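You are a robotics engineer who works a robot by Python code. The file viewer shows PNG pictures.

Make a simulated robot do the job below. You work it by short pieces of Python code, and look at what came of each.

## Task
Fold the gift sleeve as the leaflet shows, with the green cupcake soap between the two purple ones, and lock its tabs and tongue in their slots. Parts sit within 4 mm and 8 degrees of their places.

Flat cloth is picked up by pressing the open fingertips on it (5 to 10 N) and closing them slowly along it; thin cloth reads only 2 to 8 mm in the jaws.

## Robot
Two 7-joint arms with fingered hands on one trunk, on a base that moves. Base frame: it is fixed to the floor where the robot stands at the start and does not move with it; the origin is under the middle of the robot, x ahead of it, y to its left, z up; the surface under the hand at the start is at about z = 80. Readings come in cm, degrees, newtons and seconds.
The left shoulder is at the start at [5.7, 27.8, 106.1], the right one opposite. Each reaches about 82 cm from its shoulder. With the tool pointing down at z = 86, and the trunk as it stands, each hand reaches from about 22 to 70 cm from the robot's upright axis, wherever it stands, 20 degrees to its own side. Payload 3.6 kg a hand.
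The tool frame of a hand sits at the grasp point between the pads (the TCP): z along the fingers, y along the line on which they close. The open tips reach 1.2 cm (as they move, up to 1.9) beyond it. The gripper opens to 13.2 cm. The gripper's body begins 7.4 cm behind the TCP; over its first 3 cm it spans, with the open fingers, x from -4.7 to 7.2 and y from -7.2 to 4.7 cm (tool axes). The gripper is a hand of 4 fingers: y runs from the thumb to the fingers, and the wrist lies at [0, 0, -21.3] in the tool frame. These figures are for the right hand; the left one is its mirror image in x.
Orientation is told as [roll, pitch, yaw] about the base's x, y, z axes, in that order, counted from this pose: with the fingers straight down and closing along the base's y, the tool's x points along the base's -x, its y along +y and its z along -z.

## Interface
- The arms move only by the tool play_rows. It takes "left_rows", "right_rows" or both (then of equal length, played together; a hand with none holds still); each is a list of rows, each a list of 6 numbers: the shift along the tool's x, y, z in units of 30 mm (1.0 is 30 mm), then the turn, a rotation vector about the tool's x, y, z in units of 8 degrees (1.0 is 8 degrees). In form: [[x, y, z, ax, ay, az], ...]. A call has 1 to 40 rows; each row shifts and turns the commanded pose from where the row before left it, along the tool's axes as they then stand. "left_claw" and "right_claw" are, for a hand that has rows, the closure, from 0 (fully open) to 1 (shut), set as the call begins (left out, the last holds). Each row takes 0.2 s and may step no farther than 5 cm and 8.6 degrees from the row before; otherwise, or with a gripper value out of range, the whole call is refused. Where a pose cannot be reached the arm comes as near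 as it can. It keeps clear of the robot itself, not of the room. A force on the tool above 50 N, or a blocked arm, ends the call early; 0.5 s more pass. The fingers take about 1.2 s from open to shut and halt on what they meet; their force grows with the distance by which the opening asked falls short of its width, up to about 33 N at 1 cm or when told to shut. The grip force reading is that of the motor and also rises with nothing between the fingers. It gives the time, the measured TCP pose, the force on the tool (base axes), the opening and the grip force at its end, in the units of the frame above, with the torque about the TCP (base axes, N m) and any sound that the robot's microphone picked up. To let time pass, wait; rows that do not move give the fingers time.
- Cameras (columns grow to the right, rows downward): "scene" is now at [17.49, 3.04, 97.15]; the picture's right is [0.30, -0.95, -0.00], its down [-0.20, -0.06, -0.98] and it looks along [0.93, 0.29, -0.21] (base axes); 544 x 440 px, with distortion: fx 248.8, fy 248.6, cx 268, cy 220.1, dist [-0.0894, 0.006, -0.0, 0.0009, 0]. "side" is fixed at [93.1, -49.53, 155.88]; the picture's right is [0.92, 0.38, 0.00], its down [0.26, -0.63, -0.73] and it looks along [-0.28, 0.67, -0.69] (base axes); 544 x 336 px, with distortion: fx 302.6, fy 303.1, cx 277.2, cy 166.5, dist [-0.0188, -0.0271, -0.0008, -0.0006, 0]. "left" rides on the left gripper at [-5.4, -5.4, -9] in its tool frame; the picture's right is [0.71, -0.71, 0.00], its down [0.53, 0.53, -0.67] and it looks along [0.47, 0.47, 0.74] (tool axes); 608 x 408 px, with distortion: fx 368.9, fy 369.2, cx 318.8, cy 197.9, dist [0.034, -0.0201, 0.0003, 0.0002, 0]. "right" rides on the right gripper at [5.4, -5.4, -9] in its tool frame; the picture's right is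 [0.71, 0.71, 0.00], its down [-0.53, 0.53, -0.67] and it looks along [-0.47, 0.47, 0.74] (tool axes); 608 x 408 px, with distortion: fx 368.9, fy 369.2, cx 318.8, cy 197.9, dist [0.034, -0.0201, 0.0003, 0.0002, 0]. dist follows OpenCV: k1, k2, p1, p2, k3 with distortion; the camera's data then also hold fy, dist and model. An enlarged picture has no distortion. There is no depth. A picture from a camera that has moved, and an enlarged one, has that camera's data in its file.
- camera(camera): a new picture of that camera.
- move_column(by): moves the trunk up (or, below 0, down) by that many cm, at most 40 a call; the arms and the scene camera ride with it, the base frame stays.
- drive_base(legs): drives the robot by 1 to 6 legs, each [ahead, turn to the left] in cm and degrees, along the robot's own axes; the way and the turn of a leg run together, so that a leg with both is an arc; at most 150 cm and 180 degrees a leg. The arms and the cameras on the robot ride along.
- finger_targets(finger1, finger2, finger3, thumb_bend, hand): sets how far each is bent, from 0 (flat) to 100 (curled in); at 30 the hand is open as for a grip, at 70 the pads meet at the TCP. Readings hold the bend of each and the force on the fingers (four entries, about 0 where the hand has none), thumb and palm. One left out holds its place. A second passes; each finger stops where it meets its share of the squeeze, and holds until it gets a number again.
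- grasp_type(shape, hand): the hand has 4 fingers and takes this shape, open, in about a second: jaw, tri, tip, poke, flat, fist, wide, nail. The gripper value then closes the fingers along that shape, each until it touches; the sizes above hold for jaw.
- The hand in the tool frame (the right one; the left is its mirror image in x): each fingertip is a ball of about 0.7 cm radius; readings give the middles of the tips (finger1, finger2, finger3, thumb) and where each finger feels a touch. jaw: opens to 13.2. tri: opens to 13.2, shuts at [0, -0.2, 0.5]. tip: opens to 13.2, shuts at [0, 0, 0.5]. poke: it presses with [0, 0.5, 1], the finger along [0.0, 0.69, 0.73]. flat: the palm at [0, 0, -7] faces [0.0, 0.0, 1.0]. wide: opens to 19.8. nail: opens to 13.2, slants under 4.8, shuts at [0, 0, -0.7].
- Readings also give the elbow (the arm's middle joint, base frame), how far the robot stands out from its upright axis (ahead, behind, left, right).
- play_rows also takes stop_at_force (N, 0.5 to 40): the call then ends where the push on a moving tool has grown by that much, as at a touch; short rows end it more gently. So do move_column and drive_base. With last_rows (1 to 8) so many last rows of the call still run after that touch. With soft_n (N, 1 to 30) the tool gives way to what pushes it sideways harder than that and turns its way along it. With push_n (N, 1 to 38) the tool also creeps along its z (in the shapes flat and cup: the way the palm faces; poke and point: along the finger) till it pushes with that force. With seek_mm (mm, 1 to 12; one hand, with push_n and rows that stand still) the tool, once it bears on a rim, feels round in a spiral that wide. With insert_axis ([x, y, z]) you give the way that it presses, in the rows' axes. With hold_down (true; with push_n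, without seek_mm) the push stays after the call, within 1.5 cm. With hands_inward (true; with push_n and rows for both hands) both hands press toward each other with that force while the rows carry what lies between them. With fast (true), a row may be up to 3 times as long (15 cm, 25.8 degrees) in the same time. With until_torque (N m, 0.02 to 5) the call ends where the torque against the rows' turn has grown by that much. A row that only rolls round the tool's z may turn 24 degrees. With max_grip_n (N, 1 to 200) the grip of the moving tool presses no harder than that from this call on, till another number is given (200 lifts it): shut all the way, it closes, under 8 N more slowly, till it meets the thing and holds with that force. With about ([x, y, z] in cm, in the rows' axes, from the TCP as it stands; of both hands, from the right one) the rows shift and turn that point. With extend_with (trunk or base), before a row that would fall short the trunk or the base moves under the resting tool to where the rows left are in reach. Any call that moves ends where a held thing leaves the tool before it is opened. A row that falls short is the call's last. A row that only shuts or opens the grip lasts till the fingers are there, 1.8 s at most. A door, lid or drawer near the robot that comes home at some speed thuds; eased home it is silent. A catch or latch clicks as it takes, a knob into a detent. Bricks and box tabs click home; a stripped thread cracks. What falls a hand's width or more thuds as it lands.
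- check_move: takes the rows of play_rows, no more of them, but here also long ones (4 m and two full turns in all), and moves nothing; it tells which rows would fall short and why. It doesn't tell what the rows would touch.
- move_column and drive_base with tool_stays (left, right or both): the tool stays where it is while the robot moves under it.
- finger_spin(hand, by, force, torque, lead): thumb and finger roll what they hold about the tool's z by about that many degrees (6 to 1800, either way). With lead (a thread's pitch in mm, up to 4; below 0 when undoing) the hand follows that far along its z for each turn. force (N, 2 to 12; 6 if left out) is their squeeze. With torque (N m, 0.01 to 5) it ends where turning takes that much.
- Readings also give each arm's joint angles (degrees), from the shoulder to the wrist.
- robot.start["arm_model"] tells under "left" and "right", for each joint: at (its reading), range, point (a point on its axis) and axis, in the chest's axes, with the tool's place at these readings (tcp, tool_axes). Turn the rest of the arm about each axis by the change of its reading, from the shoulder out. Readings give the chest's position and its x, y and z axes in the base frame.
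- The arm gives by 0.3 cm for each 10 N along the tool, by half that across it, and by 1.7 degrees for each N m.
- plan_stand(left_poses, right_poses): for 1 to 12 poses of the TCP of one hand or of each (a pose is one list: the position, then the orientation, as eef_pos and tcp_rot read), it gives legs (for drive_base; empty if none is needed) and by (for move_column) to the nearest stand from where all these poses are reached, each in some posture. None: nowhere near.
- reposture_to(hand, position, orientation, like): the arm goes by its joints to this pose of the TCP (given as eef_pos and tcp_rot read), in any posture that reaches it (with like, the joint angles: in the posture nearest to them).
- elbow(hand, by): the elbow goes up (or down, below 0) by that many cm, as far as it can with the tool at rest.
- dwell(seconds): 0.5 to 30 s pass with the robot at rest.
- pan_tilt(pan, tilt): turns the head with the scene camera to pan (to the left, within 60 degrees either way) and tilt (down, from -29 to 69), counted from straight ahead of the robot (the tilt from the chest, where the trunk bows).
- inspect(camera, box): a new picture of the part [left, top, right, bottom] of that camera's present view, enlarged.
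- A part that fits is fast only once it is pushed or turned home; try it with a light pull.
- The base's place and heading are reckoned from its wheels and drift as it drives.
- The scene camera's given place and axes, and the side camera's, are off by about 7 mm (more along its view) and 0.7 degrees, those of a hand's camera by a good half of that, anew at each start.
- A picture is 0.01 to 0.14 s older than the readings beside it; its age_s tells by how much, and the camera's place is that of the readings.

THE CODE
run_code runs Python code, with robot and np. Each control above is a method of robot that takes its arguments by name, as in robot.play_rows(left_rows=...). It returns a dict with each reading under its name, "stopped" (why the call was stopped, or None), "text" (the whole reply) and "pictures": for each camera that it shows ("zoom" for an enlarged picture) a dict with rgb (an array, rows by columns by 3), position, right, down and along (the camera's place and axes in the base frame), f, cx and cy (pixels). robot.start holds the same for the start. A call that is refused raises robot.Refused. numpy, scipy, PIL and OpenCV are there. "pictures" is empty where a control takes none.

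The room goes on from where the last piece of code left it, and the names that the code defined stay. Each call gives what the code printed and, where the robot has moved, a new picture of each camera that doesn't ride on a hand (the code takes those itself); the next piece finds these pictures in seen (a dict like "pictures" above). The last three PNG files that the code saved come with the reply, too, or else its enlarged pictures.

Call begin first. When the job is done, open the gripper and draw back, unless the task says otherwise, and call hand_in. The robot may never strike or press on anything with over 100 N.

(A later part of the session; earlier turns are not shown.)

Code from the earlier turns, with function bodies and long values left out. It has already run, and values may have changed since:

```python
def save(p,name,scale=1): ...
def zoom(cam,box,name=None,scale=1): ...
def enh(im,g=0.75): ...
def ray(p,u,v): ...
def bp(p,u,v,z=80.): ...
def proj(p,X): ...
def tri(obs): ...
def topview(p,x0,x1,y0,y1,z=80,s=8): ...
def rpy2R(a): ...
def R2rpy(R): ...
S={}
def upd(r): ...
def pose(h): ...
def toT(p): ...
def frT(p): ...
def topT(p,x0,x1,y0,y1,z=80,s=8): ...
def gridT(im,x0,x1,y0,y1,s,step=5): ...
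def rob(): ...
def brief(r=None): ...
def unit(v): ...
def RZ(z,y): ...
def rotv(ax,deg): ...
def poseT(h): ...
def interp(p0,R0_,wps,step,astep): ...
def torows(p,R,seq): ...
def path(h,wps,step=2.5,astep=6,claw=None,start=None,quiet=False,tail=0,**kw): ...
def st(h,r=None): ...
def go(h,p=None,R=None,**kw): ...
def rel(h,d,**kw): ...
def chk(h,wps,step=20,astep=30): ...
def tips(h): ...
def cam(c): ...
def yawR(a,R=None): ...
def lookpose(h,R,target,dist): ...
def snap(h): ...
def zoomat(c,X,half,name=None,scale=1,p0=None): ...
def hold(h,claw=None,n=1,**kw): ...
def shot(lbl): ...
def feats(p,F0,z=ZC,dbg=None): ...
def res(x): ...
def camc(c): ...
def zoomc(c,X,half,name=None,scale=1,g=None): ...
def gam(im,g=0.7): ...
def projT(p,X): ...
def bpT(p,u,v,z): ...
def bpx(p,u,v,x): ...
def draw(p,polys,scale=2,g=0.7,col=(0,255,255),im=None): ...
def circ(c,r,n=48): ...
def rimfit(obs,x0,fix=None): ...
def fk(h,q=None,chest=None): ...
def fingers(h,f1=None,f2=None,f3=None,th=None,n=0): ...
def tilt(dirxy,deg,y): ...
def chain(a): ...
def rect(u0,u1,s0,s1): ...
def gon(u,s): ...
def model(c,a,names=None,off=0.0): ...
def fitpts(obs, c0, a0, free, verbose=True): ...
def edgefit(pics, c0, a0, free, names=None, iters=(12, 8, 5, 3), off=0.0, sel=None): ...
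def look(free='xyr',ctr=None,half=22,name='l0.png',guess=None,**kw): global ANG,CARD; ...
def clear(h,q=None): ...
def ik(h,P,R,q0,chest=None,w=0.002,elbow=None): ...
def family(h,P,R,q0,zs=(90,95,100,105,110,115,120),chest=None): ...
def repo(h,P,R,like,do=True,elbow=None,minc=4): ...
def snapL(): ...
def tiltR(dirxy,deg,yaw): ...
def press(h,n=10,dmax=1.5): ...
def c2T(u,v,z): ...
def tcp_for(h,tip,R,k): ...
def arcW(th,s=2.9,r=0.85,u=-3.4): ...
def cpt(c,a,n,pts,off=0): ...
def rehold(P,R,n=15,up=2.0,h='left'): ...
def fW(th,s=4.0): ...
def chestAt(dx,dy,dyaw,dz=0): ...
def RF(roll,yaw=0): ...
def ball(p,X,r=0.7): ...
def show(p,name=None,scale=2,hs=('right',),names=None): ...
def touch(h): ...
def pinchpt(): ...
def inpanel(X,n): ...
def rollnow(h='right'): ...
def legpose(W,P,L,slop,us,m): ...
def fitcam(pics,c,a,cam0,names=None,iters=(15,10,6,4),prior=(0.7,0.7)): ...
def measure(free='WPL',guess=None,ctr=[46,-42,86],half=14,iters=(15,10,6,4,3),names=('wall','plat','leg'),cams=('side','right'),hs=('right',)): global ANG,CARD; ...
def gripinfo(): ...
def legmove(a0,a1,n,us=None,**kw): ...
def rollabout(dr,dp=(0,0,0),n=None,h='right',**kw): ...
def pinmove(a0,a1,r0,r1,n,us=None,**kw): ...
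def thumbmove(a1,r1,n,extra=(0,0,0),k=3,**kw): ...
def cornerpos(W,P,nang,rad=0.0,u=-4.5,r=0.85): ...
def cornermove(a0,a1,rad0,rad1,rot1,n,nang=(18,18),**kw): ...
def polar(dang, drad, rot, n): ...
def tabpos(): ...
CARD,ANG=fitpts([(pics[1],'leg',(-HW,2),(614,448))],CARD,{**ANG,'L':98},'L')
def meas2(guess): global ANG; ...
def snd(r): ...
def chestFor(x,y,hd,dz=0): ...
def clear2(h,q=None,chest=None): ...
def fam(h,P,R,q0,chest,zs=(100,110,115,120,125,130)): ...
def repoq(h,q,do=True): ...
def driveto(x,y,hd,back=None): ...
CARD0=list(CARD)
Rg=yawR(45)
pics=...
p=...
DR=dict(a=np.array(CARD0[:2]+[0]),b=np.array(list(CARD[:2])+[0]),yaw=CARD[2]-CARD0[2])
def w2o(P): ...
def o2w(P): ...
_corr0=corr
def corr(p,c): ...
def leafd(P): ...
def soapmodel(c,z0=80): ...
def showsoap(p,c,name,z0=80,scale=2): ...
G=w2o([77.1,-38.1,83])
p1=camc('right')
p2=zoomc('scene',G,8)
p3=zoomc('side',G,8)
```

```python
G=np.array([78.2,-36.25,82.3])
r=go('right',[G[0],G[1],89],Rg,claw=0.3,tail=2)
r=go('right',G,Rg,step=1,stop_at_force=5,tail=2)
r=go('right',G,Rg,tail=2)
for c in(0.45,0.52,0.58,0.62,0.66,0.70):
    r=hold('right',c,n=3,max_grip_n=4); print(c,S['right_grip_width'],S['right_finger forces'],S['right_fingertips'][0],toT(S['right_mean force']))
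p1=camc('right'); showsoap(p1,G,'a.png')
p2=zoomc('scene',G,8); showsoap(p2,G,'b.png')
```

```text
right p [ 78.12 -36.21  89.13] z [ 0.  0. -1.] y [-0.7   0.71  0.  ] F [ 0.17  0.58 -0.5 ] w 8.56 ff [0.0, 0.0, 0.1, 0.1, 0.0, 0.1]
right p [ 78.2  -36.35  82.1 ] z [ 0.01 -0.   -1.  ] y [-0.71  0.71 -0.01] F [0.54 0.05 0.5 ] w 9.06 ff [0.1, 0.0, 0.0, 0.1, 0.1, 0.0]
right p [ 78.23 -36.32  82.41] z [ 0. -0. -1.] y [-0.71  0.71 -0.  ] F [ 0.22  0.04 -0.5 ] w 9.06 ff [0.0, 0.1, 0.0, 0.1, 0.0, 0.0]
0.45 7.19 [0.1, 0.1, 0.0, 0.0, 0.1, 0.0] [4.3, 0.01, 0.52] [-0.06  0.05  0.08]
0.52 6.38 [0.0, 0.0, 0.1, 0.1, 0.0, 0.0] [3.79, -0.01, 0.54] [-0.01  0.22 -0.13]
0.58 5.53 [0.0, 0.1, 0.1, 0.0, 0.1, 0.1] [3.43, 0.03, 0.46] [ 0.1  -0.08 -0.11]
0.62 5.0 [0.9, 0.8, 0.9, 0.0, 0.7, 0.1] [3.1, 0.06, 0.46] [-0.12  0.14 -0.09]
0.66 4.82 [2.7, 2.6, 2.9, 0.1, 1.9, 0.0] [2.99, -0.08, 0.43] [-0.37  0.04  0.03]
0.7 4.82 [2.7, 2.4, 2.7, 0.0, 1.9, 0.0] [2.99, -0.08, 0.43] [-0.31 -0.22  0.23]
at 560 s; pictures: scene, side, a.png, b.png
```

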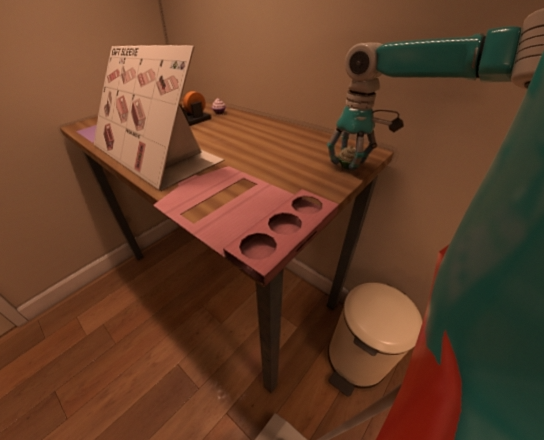

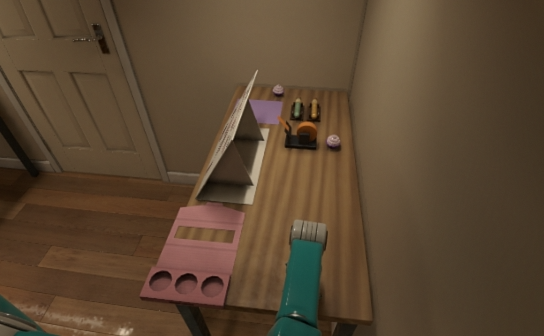

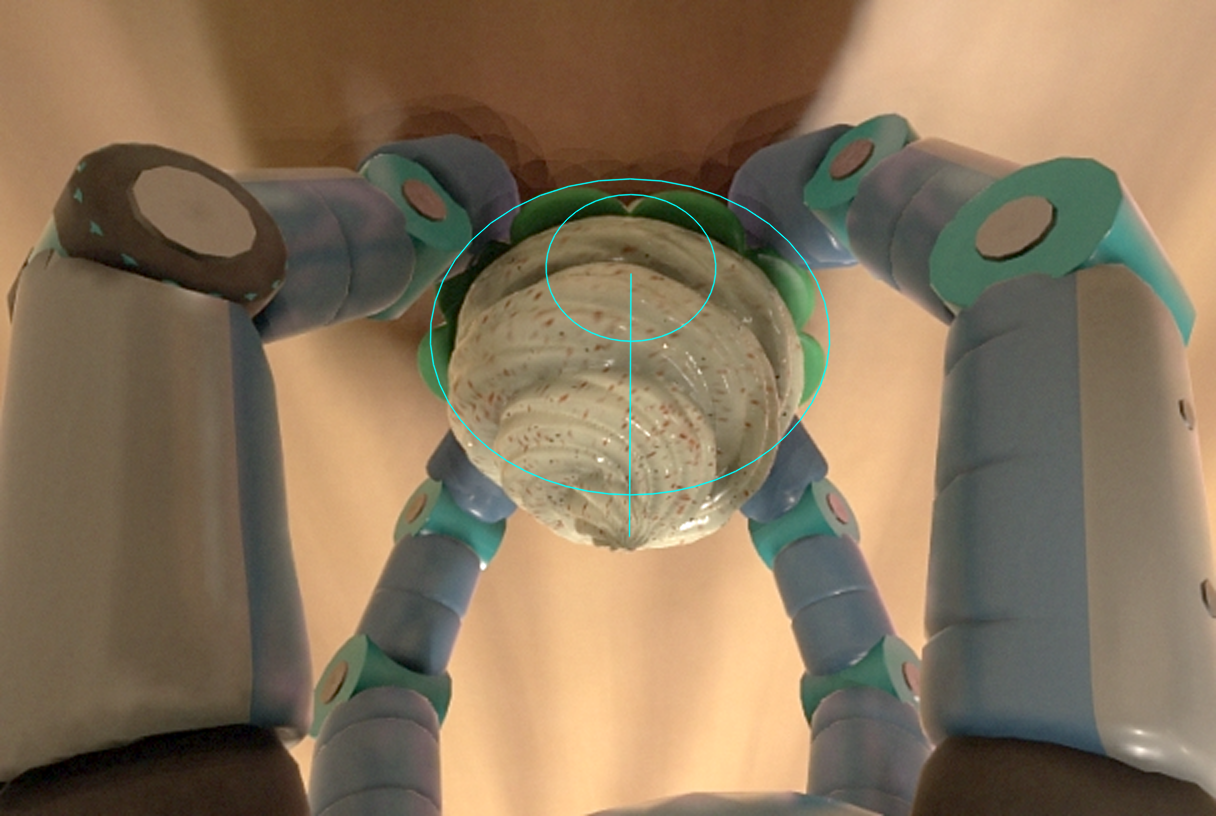

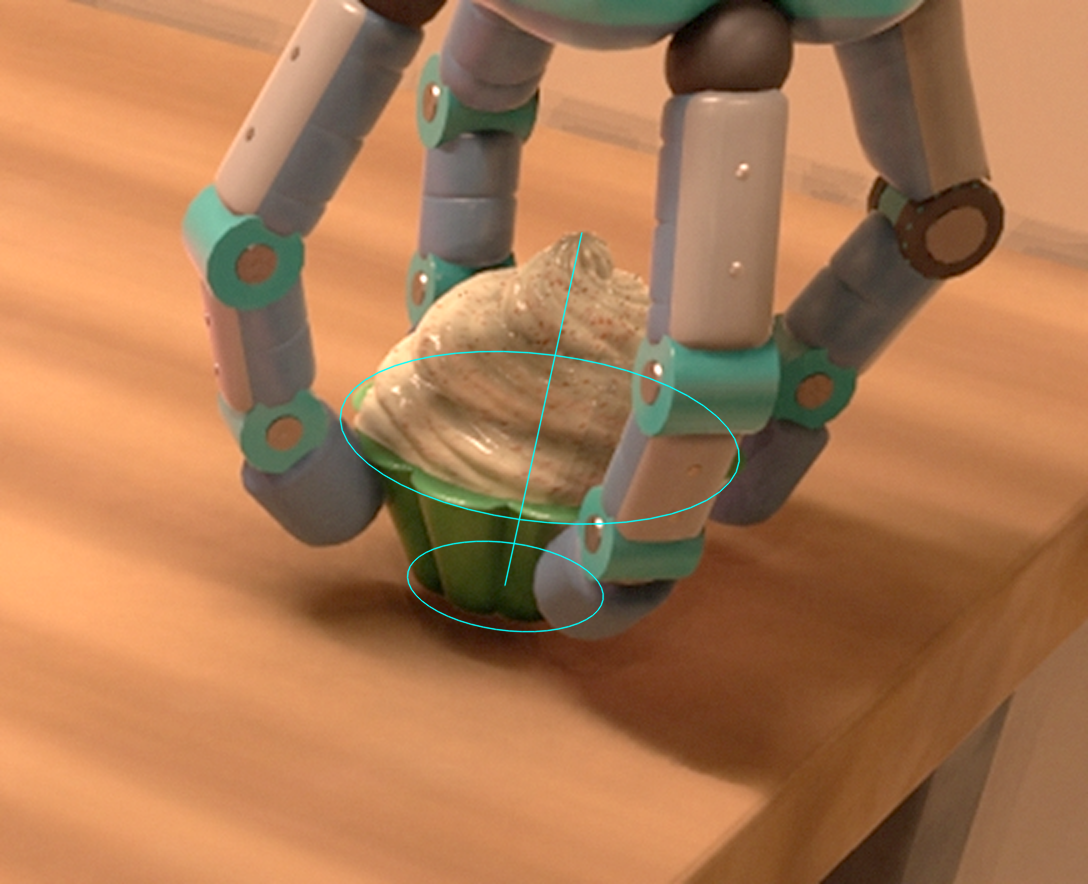

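```python
r=rel('right',[0,0,2],step=0.5,tail=3); print(toT(S['right_mean force']))
r=rel('right',[0,0,6],step=1.5,tail=3); print(toT(S['right_mean force']))
def hole(k): return cpt(CARD,ANG,'plat',(6.82*k,4.5))[0]
H=hole(0); print(H)
r=go('right',[62,-38,90],Rg,step=2)
r=go('right',[H[0],H[1],89],Rg,step=2,tail=3); print(S['right_joint angles'])
pics=measure('xyr',names=('floor','wall','plat','back','top'),cams=('scene',),ctr=[49,-38,84],half=14,iters=(6,4,3),hs=('right',))
p=poseT('right')[0]
p1=camc('right'); show(p1,'a.png')
p2=zoomc('scene',p-[0,0,2],9); showsoap(p2,p,'b.png',z0=p[2]-2.4)
```

```text
>> right_touch: [[2.47, 0.11, 0.23], [0.03, 2.49, 0.17], [-2.55, 0.01, 0.2], [-0.03, -2.76, -0.31]]
right p [ 78.23 -36.17  84.39] z [-0. -0. -1.] y [-0.71  0.71 -0.  ] F [-0.9   0.47 -0.2 ] w 4.82 ff [2.7, 2.4, 2.8, 0.0, 1.8, 0.1]
[-0.23  0.06 -0.44]
  >> right_touch: [[2.48, 0.03, 0.16], [-0.02, 2.55, 0.22], [-2.51, 0.03, 0.2], [-0.01, -2.78, -0.29]]
right p [ 78.16 -36.38  90.38] z [ 0. -0. -1.] y [-0.71  0.71 -0.  ] F [ 0.37  0.2  -0.9 ] w 4.82 ff [2.6, 2.5, 2.7, 0.0, 2.0, 0.0]
[-0.09  0.38 -0.38]
[ 49.04 -39.25  82.21]
  >> right_touch: [[2.47, -0.02, 0.12], [0.08, 2.56, 0.32], [-2.53, 0.02, 0.17], [0.01, -2.8, -0.24]]
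right p [ 62.1  -37.8   90.11] z [ 0. -0. -1.] y [-0.71  0.71 -0.  ] F [ 0.55 -0.27  0.3 ] w 4.86 ff [2.8, 2.4, 2.8, 0.0, 2.2, 0.1]
  >> right_touch: [[2.48, -0.01, 0.14], [-0.06, 2.41, 0.23], [-2.48, 0.05, 0.27], [0.07, -2.8, -0.29]]
right p [ 49.01 -39.27  88.99] z [-0. -0. -1.] y [-0.71  0.71 -0.  ] F [-0.34 -1.15 -1.2 ] w 4.75 ff [2.5, 2.2, 2.3, 0.0, 1.6, 0.0]
[18.8, 59.5, -28.0, 127.8, 62.7, -100.8, 8.3]
fit [ 49.11 -43.88   1.4 ] {'W': 92.1, 'P': 87.1, 'L': 90.0, 'Z': 0.0} n 321 med 0.77
at 567 s; pictures: scene, side, l0.png, a.png, b.png
```

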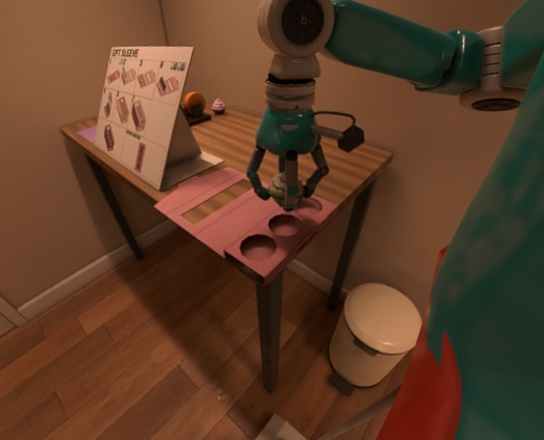

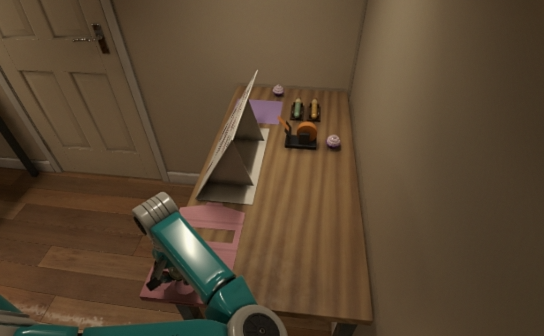

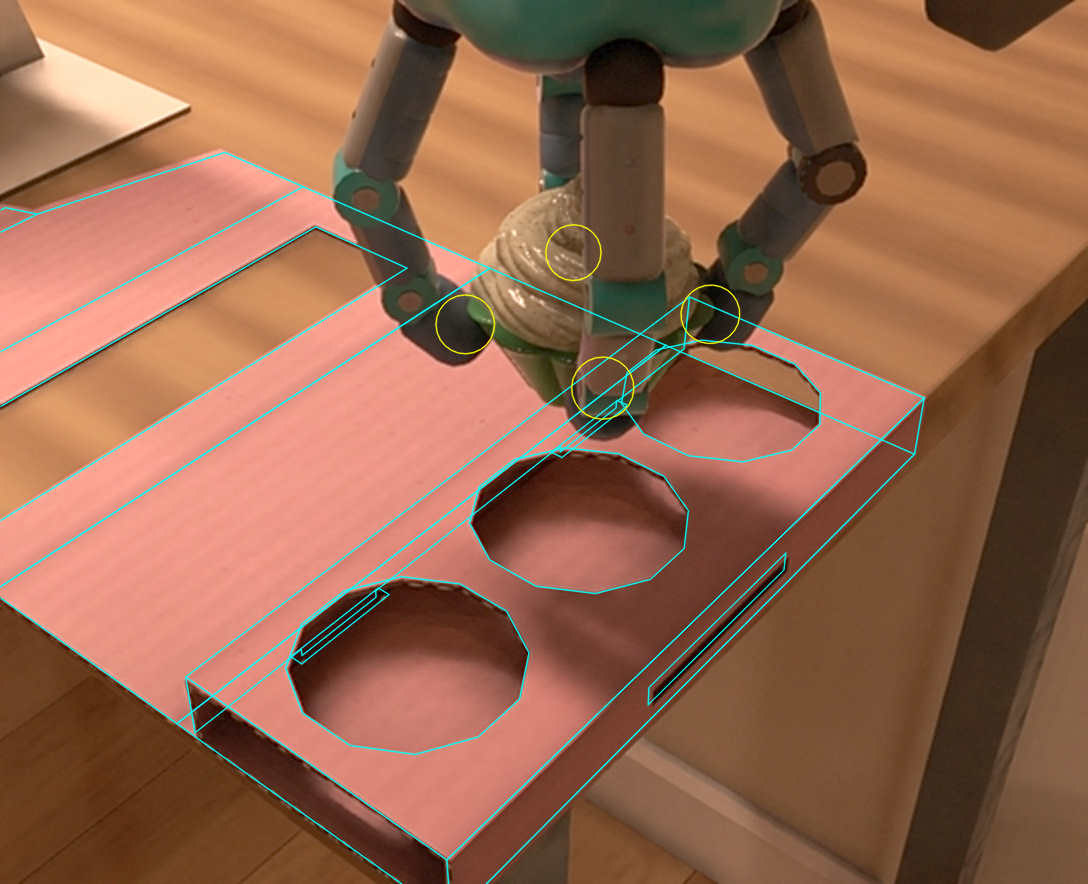

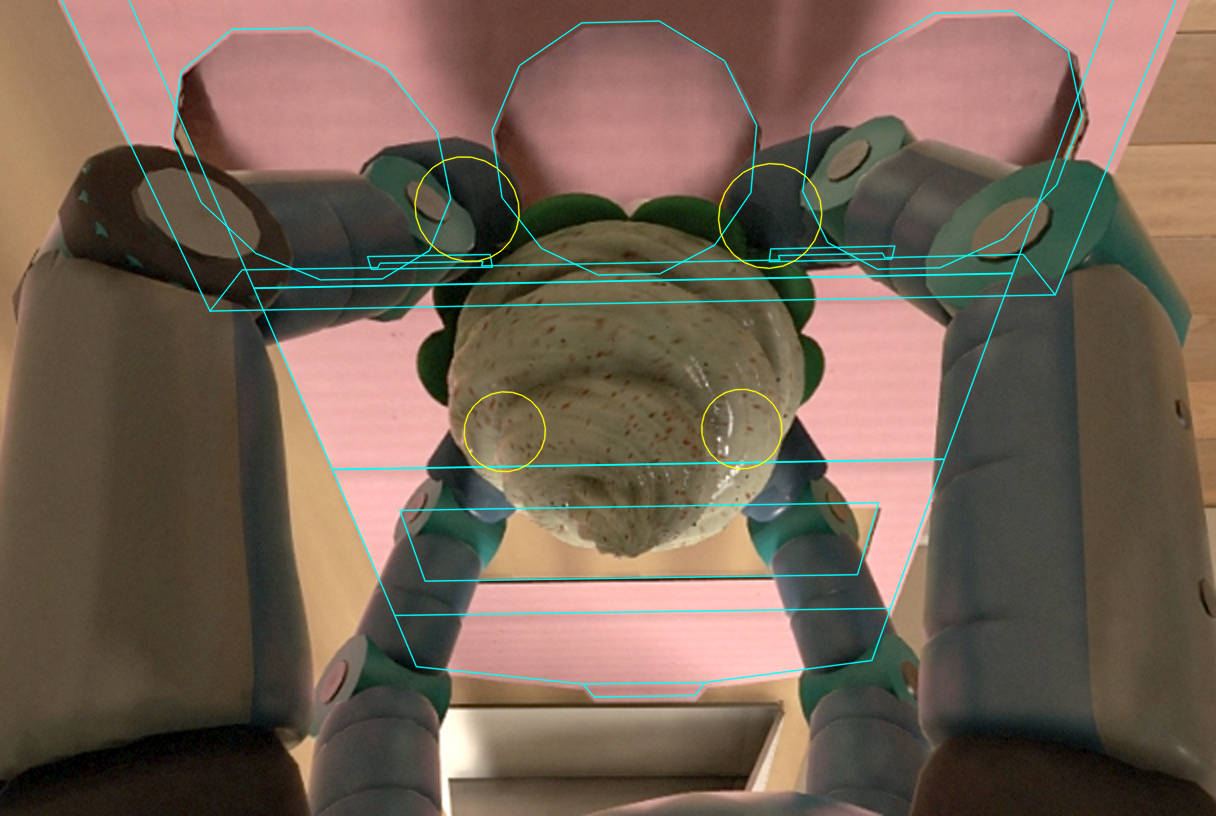

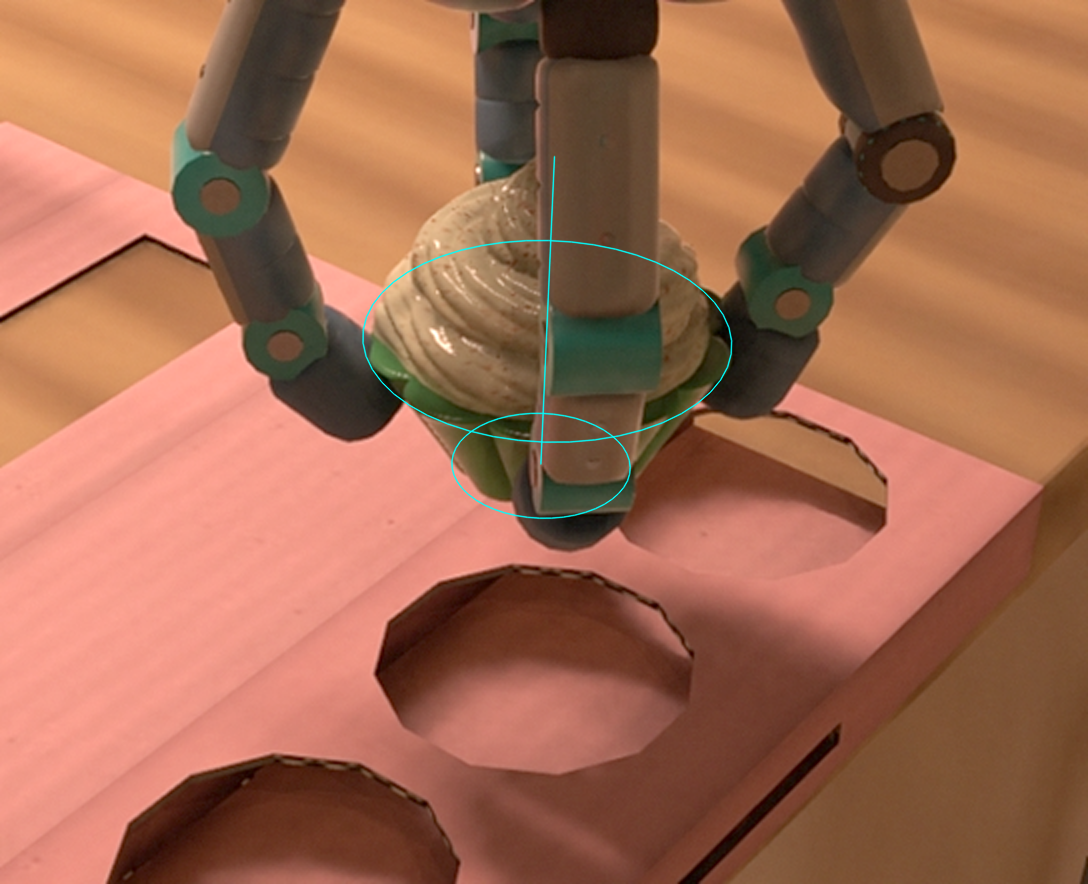

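```python
def lowerto(h,xy,R,z=83.65):
    r=go(h,[xy[0],xy[1],85],R,step=1,quiet=True,tail=2)
    r=go(h,[xy[0],xy[1],z],R,step=0.3,stop_at_force=2.5,quiet=True,tail=3); print(r['stopped'],poseT(h)[0],toT(S[h+'_mean force']))
H=hole(0); lowerto('right',H[:2]-[0.13,0.1],Rg)
p=poseT('right')[0]
p1=camc('right'); show(p1,'a.png')
p2=zoomc('scene',H,9); showsoap(p2,H,'b.png',z0=p[2]-2.4)
```

```text
None [ 48.75 -39.32  83.59] [-0.12 -0.02 -0.46]
at 571 s; pictures: scene, side, a.png, b.png
```

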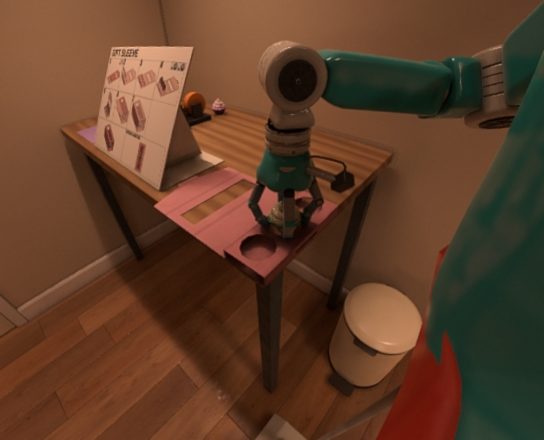

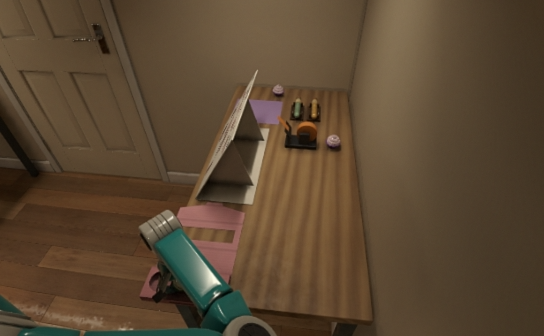

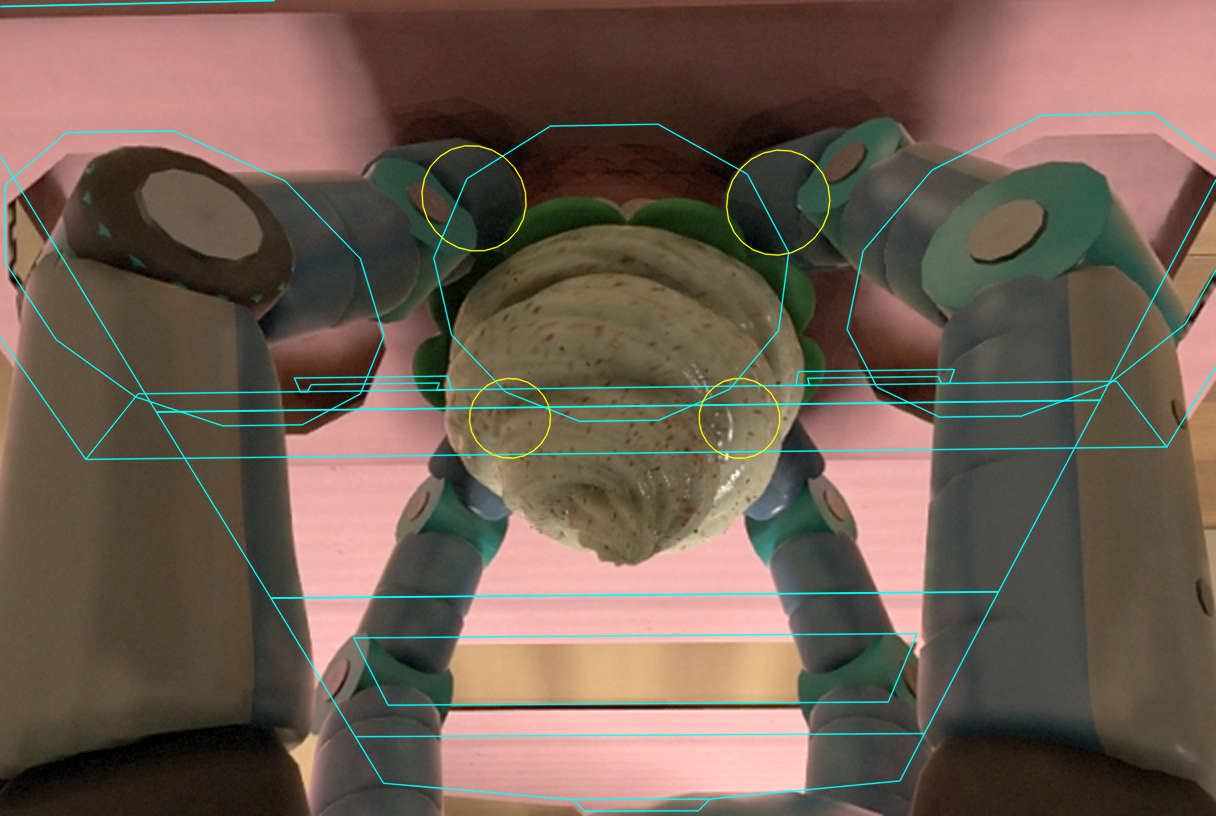

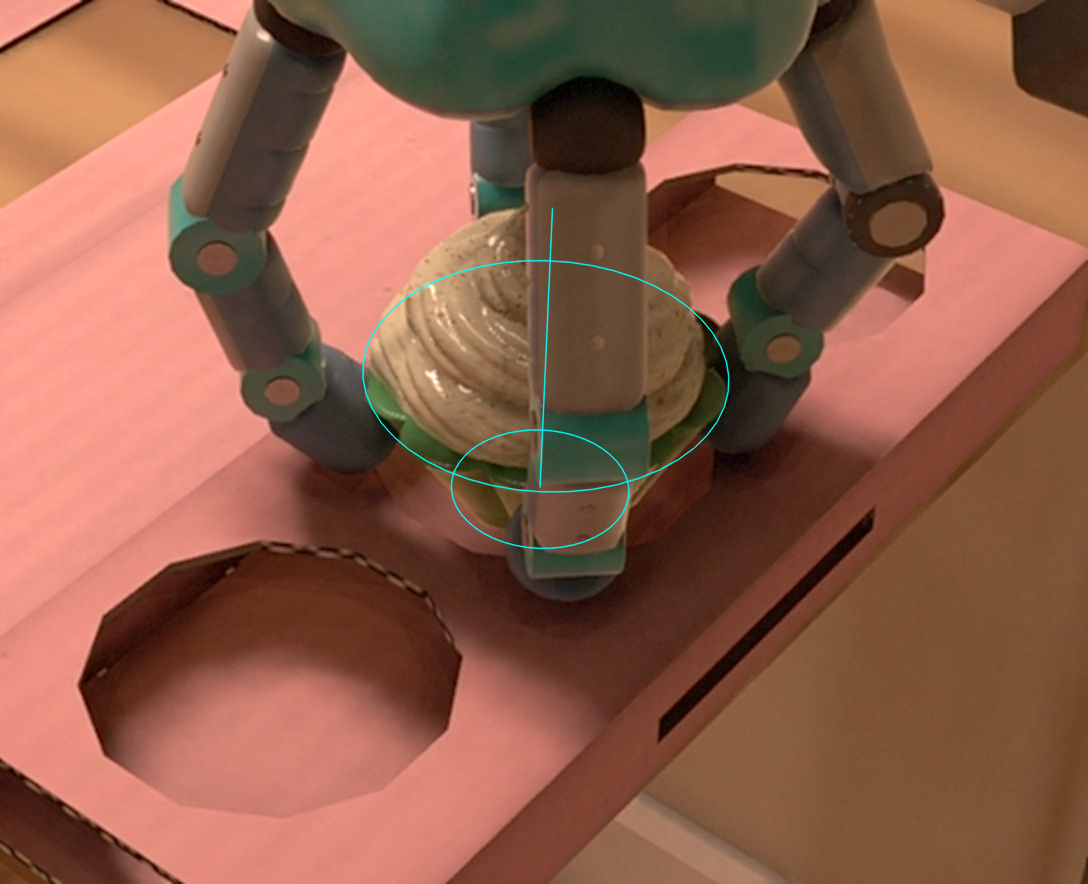

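```python
c,a=edgefit([p1],CARD,ANG,'xyr',names=('wall','plat','top'),iters=(14,10,6,4,3)); print(cpt(c,a,'plat',(0,4.5)))
pts=[(580,198),(680,200),(413,365),(826,365),(816,295),(430,300)]
for z in(83.6,83.8,84.0,84.2): print(z,rimfit([(p1,pts)],[48.8,-39.3],fix=(z,2.97)))
print(poseT('right')[0])
```

```text
fit [ 49.07 -43.6    1.28] {'W': 92.1, 'P': 87.1, 'L': 90.0, 'Z': 0.0} n 160 med 1.48
[[ 48.96 -39.03  82.21]]
83.6 (array([ 48.8 , -38.88]), array([-0.07, -0.03,  0.28,  0.2 ,  0.14,  0.06]))
83.8 (array([ 48.8 , -38.96]), array([-0.06, -0.02,  0.2 ,  0.13,  0.11,  0.03]))
84.0 (array([ 48.79, -39.05]), array([-0.04, -0.01,  0.14,  0.06,  0.08, -0.01]))
84.2 (array([ 48.78, -39.13]), array([-0.02,  0.01,  0.07, -0.  ,  0.05, -0.03]))
[ 48.75 -39.32  83.59]
at 571 s; pictures: none, as the robot has not moved
```

```python
r=go('right',[48.92,-39.32,83.55],Rg,tail=2,quiet=True); print(poseT('right')[0],toT(S['right_mean force']))
def letgo(h):
    for c in(0.62,0.595,0.57,0.545,0.52,0.49,0.45,0.40):
        r=hold(h,c,n=2); print(c,S[h+'_grip_width'],S[h+'_finger forces'],snd(r),r['stopped'])
letgo('right')
r=rel('right',[0,0,7],step=1,tail=2)
pics=measure('xyr',names=('floor','wall','plat','back','top'),cams=('right','scene'),ctr=[49,-39,82],half=12,iters=(8,6,4,3),hs=())
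showsoap(pics[0],hole(0),'l0.png',80.2); showsoap(pics[1],hole(0),'l1.png',80.2)
```

```text
[ 49.15 -39.39  83.77] [-0.12  0.05 -0.52]
0.62 4.98 [0.3, 0.2, 0.3, 0.0, 0.0, 0.1] [] None
0.595 5.28 [0.3, 0.1, 0.3, 0.1, 0.1, 0.0] [] None
0.57 5.61 [0.3, 0.1, 0.4, 0.0, 0.3, 0.0] [] None
0.545 6.06 [0.0, 0.0, 0.1, 0.0, 0.0, 0.0] [] None
0.52 6.42 [0.1, 0.0, 0.0, 0.0, 0.0, 0.0] [] None
0.49 6.74 [0.0, 0.0, 0.0, 0.0, 0.1, 0.0] [] None
0.45 7.2 [0.0, 0.1, 0.0, 0.0, 0.0, 0.0] [] None
0.4 7.78 [0.0, 0.0, 0.1, 0.0, 0.0, 0.0] [] None
right p [ 48.91 -39.54  90.69] z [-0. -0. -1.] y [-0.7   0.71  0.  ] F [-0.56 -0.15 -0.2 ] w 7.78 ff [0.0, 0.0, 0.1, 0.1, 0.0, 0.0]
fit [ 49.12 -43.77   1.5 ] {'W': 92.1, 'P': 87.1, 'L': 90.0, 'Z': 0.0} n 535 med 1.02
at 580 s; pictures: scene, side, l0.png, l1.png
```

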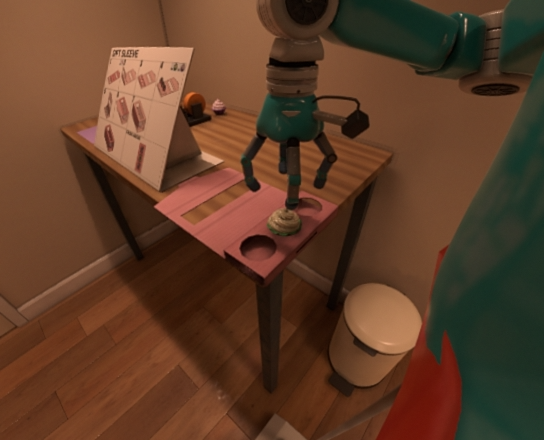

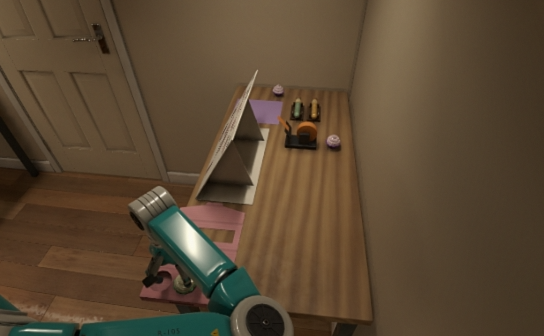

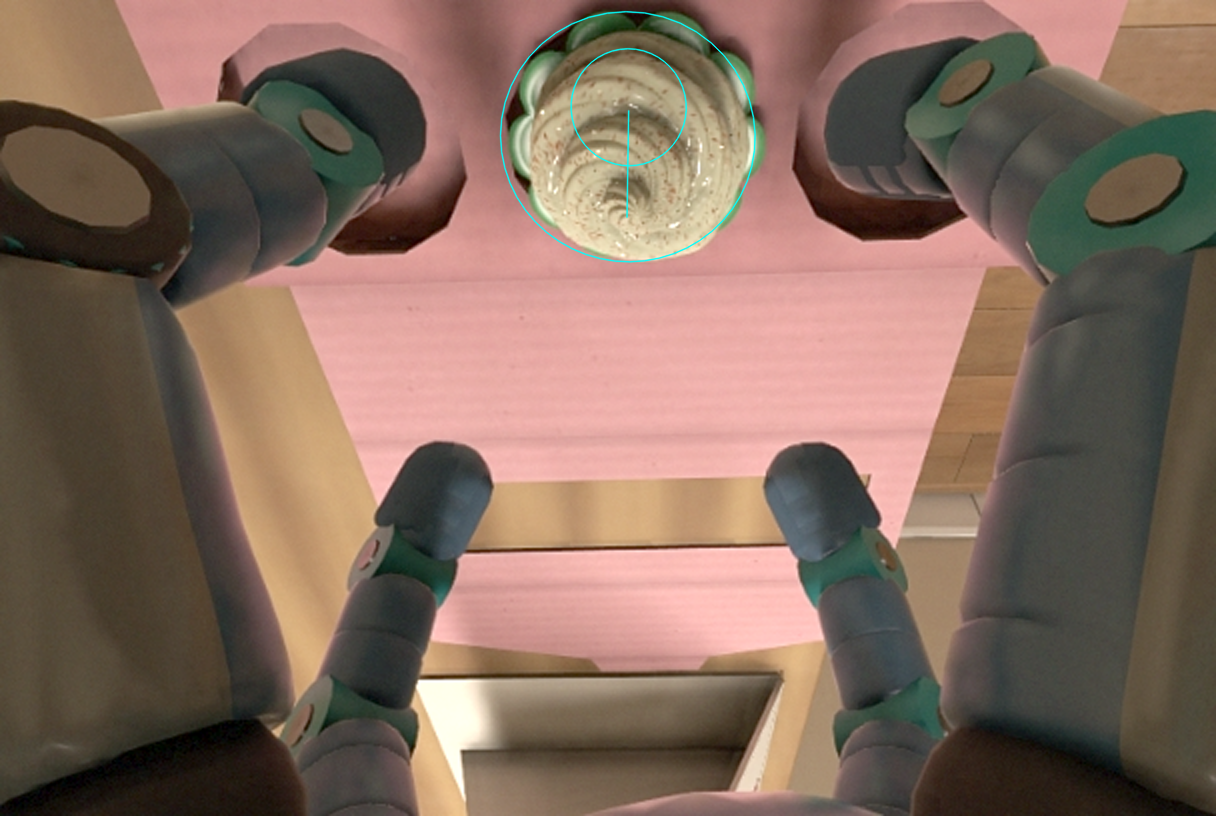

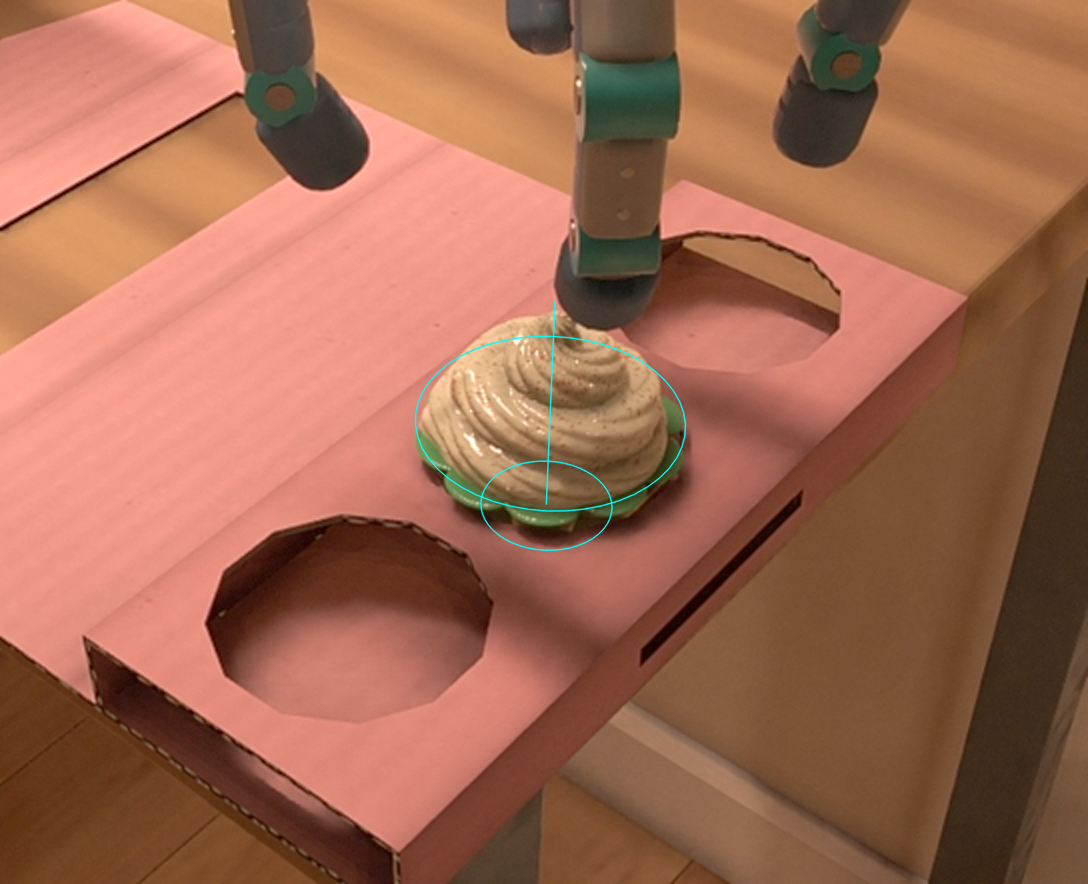

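```python
r=rel('right',[0,0,10],step=3,quiet=True)
r=upd(robot.move_column(by=10)); print(r['stopped'],S['chest position'],S['chest axes'])
r=go('right',[36,-30,116],Rg,step=3,quiet=True); print(r['stopped'],S['right_joint angles'],toT(S['right_elbow']))
r=upd(robot.elbow(hand='right',by=float(128-S['right_elbow'][2]))); print(S['right_joint angles'],toT(S['right_elbow']))
rb=rob(); print(rb,S['stands out'])
for y in range(-70,20,12): print(y,clear2('right',None,chestFor(rb[0]-(y+72)*0.03,y,rb[2])),clear2('left',None,chestFor(rb[0],y,rb[2])))
N=w2o([87.3,20.3,82.4]); print(N)
fam('right',N,Rg,S['right_joint angles'],chestFor(14.5,-5,91),zs=(115,120,125,130))
```

```text
None [36.35, -64.32, 131.09] [[-0.2953, 0.9554, -0.0025], [-0.9554, -0.2953, 0.0], [-0.0007, 0.0024, 1.0]]
None [75.5, 55.0, -57.9, 111.5, 92.8, -99.1, 27.2] [ 61.95 -41.68 132.8 ]
[67.1, 49.2, -45.6, 111.0, 87.1, -109.2, 27.0] [ 61.07 -41.44 128.3 ]
[ 16.54 -72.02  91.1 ] [47.2, 26.0, 48.8, 51.7]
-70 {'upper': 30.5, 'fore': 31.3, 'hand': 26.4, 'cam': 37.3, 'walls': 28.6} {'upper': 85.8, 'fore': 68.3, 'hand': 60.2, 'cam': 72.9, 'walls': 98.5}
-58 {'upper': 21.9, 'fore': 23.3, 'hand': 21.6, 'cam': 30.6, 'walls': 29.0} {'upper': 78.6, 'fore': 63.8, 'hand': 56.0, 'cam': 68.8, 'walls': 86.5}
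-46 {'upper': 16.6, 'fore': 18.1, 'hand': 21.1, 'cam': 27.5, 'walls': 29.4} {'upper': 72.5, 'fore': 61.3, 'hand': 54.0, 'cam': 66.5, 'walls': 74.5}
-34 {'upper': 16.0, 'fore': 17.5, 'hand': 21.2, 'cam': 27.4, 'walls': 29.7} {'upper': 67.8, 'fore': 60.7, 'hand': 53.6, 'cam': 66.0, 'walls': 62.5}
-22 {'upper': 16.0, 'fore': 17.5, 'hand': 21.2, 'cam': 27.5, 'walls': 30.1} {'upper': 64.8, 'fore': 60.4, 'hand': 53.3, 'cam': 65.7, 'walls': 50.5}
-10 {'upper': 16.0, 'fore': 17.5, 'hand': 21.3, 'cam': 27.5, 'walls': 28.1} {'upper': 63.8, 'fore': 60.2, 'hand': 53.1, 'cam': 65.4, 'walls': 38.5}
2 {'upper': 16.0, 'fore': 17.5, 'hand': 24.2, 'cam': 27.8, 'walls': 16.1} {'upper': 63.6, 'fore': 59.9, 'hand': 52.9, 'cam': 65.1, 'walls': 26.5}
14 {'upper': 17.7, 'fore': 20.9, 'hand': 31.1, 'cam': 31.4, 'walls': 4.1} {'upper': 63.3, 'fore': 60.6, 'hand': 54.5, 'cam': 66.0, 'walls': 14.5}
[86.99 22.81 82.4 ]
115 [  5.  59.  -6.  44.  67. -69. -81.] 0.0 sh [ 43.  -2. 131.] elbow [ 69.   3. 115.] cam [-0. -8.] {'upper': 8.0, 'fore': 10.7, 'hand': 25.9, 'cam': 30.5, 'walls': 4.0}
120 [ 13.  71. -45.  45.  99. -55. -79.] 0.0 sh [ 43.  -2. 131.] elbow [ 71.   5. 120.] cam [-0. -8.] {'upper': 11.9, 'fore': 15.3, 'hand': 25.9, 'cam': 30.5, 'walls': 4.0}
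125 [ 35.  76. -98.  46. 140. -41. -89.] 0.0 sh [ 43.  -1. 131.] elbow [ 71.   9. 124.] cam [-0. -8.] {'upper': 14.6, 'fore': 17.7, 'hand': 25.9, 'cam': 30.5, 'walls': 4.0}
130 [  46.   73. -124.   46.  164.  -37.  -99.] 0.1 sh [ 43.  -1. 132.] elbow [ 70.  12. 125.] cam [-0. -8.] {'upper': 15.2, 'fore': 17.7, 'hand': 25.8, 'cam': 30.4, 'walls': 4.1}
at 586 s; pictures: scene, side
```

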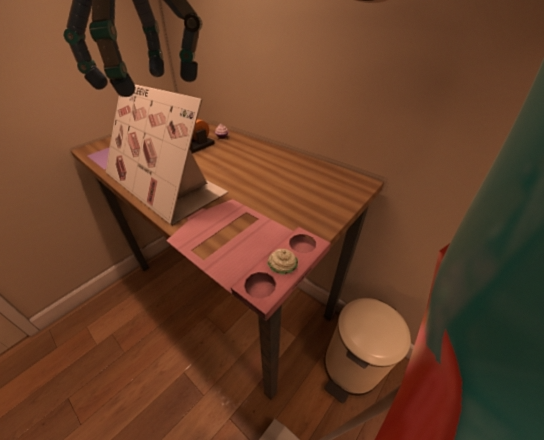

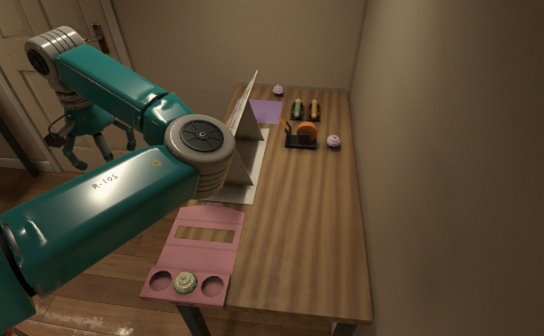

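```python
r=go('right',[78,-45,106],Rg,step=3,claw=0.3,quiet=True); print(r['stopped'],poseT('right')[0],S['right_joint angles'],toT(S['right_elbow']))
rb=rob()
for y in range(-70,10,12): print(y,clear2('right',None,chestFor(rb[0]-(y+72)*0.02,y,rb[2])))
r=upd(robot.drive_base(legs=[[25,0]])); print(r['stopped'],rob(),snd(r))
upd(robot.pan_tilt(pan=-45,tilt=45));
```

```text
None [ 77.9  -44.86 106.11] [26.2, 117.7, -61.8, 105.9, 111.8, -52.8, -49.2] [ 73.19 -68.36 144.02]
-70 {'upper': 56.9, 'fore': 39.7, 'hand': 34.3, 'cam': 45.2, 'walls': 13.1}
-58 {'upper': 46.5, 'fore': 31.6, 'hand': 24.7, 'cam': 35.1, 'walls': 13.4}
-46 {'upper': 36.9, 'fore': 26.1, 'hand': 17.7, 'cam': 26.4, 'walls': 13.6}
-34 {'upper': 28.8, 'fore': 24.6, 'hand': 15.7, 'cam': 20.7, 'walls': 13.8}
-22 {'upper': 23.4, 'fore': 24.6, 'hand': 15.7, 'cam': 19.9, 'walls': 14.1}
-10 {'upper': 22.2, 'fore': 24.7, 'hand': 15.8, 'cam': 19.9, 'walls': 14.3}
2 {'upper': 22.2, 'fore': 24.7, 'hand': 15.8, 'cam': 20.0, 'walls': 14.6}
None [ 16.09 -46.83  90.7 ] []
at 592 s; pictures: scene, side
```

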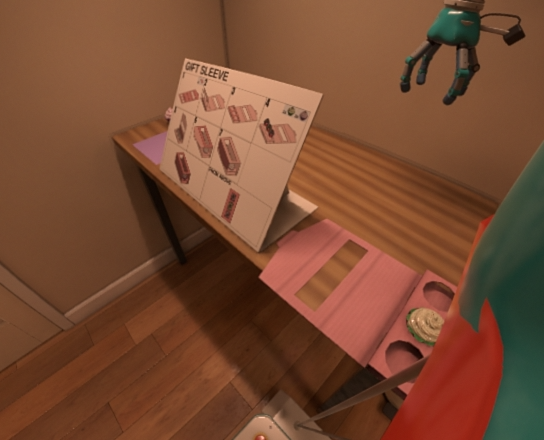

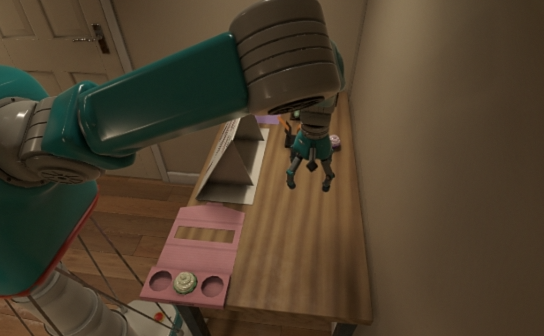

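```python
r=upd(robot.drive_base(legs=[[40,0]])); print(r['stopped'],rob(),snd(r))
upd(robot.pan_tilt(pan=-60,tilt=35))
r=go('right',[N[0]-2,N[1]-8,97],Rg,step=2,quiet=True,tail=2); print(r['stopped'],poseT('right')[0],S['right_joint angles'],toT(S['right_elbow']),clear2('right'))
p1=camc('right'); showsoap(p1,N,'a.png')
p2=zoomc('scene',N,16); showsoap(p2,N,'b.png')
```

```text
None [16.06 -6.82 90.4 ] []
None [85.05 14.95 97.04] [18.8, 109.1, -72.3, 89.5, 120.8, -40.6, -69.5] [ 74.52  -2.4  139.13] {'upper': 21.4, 'fore': 26.3, 'hand': 23.7, 'cam': 25.7, 'walls': 5.9}
at 598 s; pictures: scene, side, a.png, b.png
```

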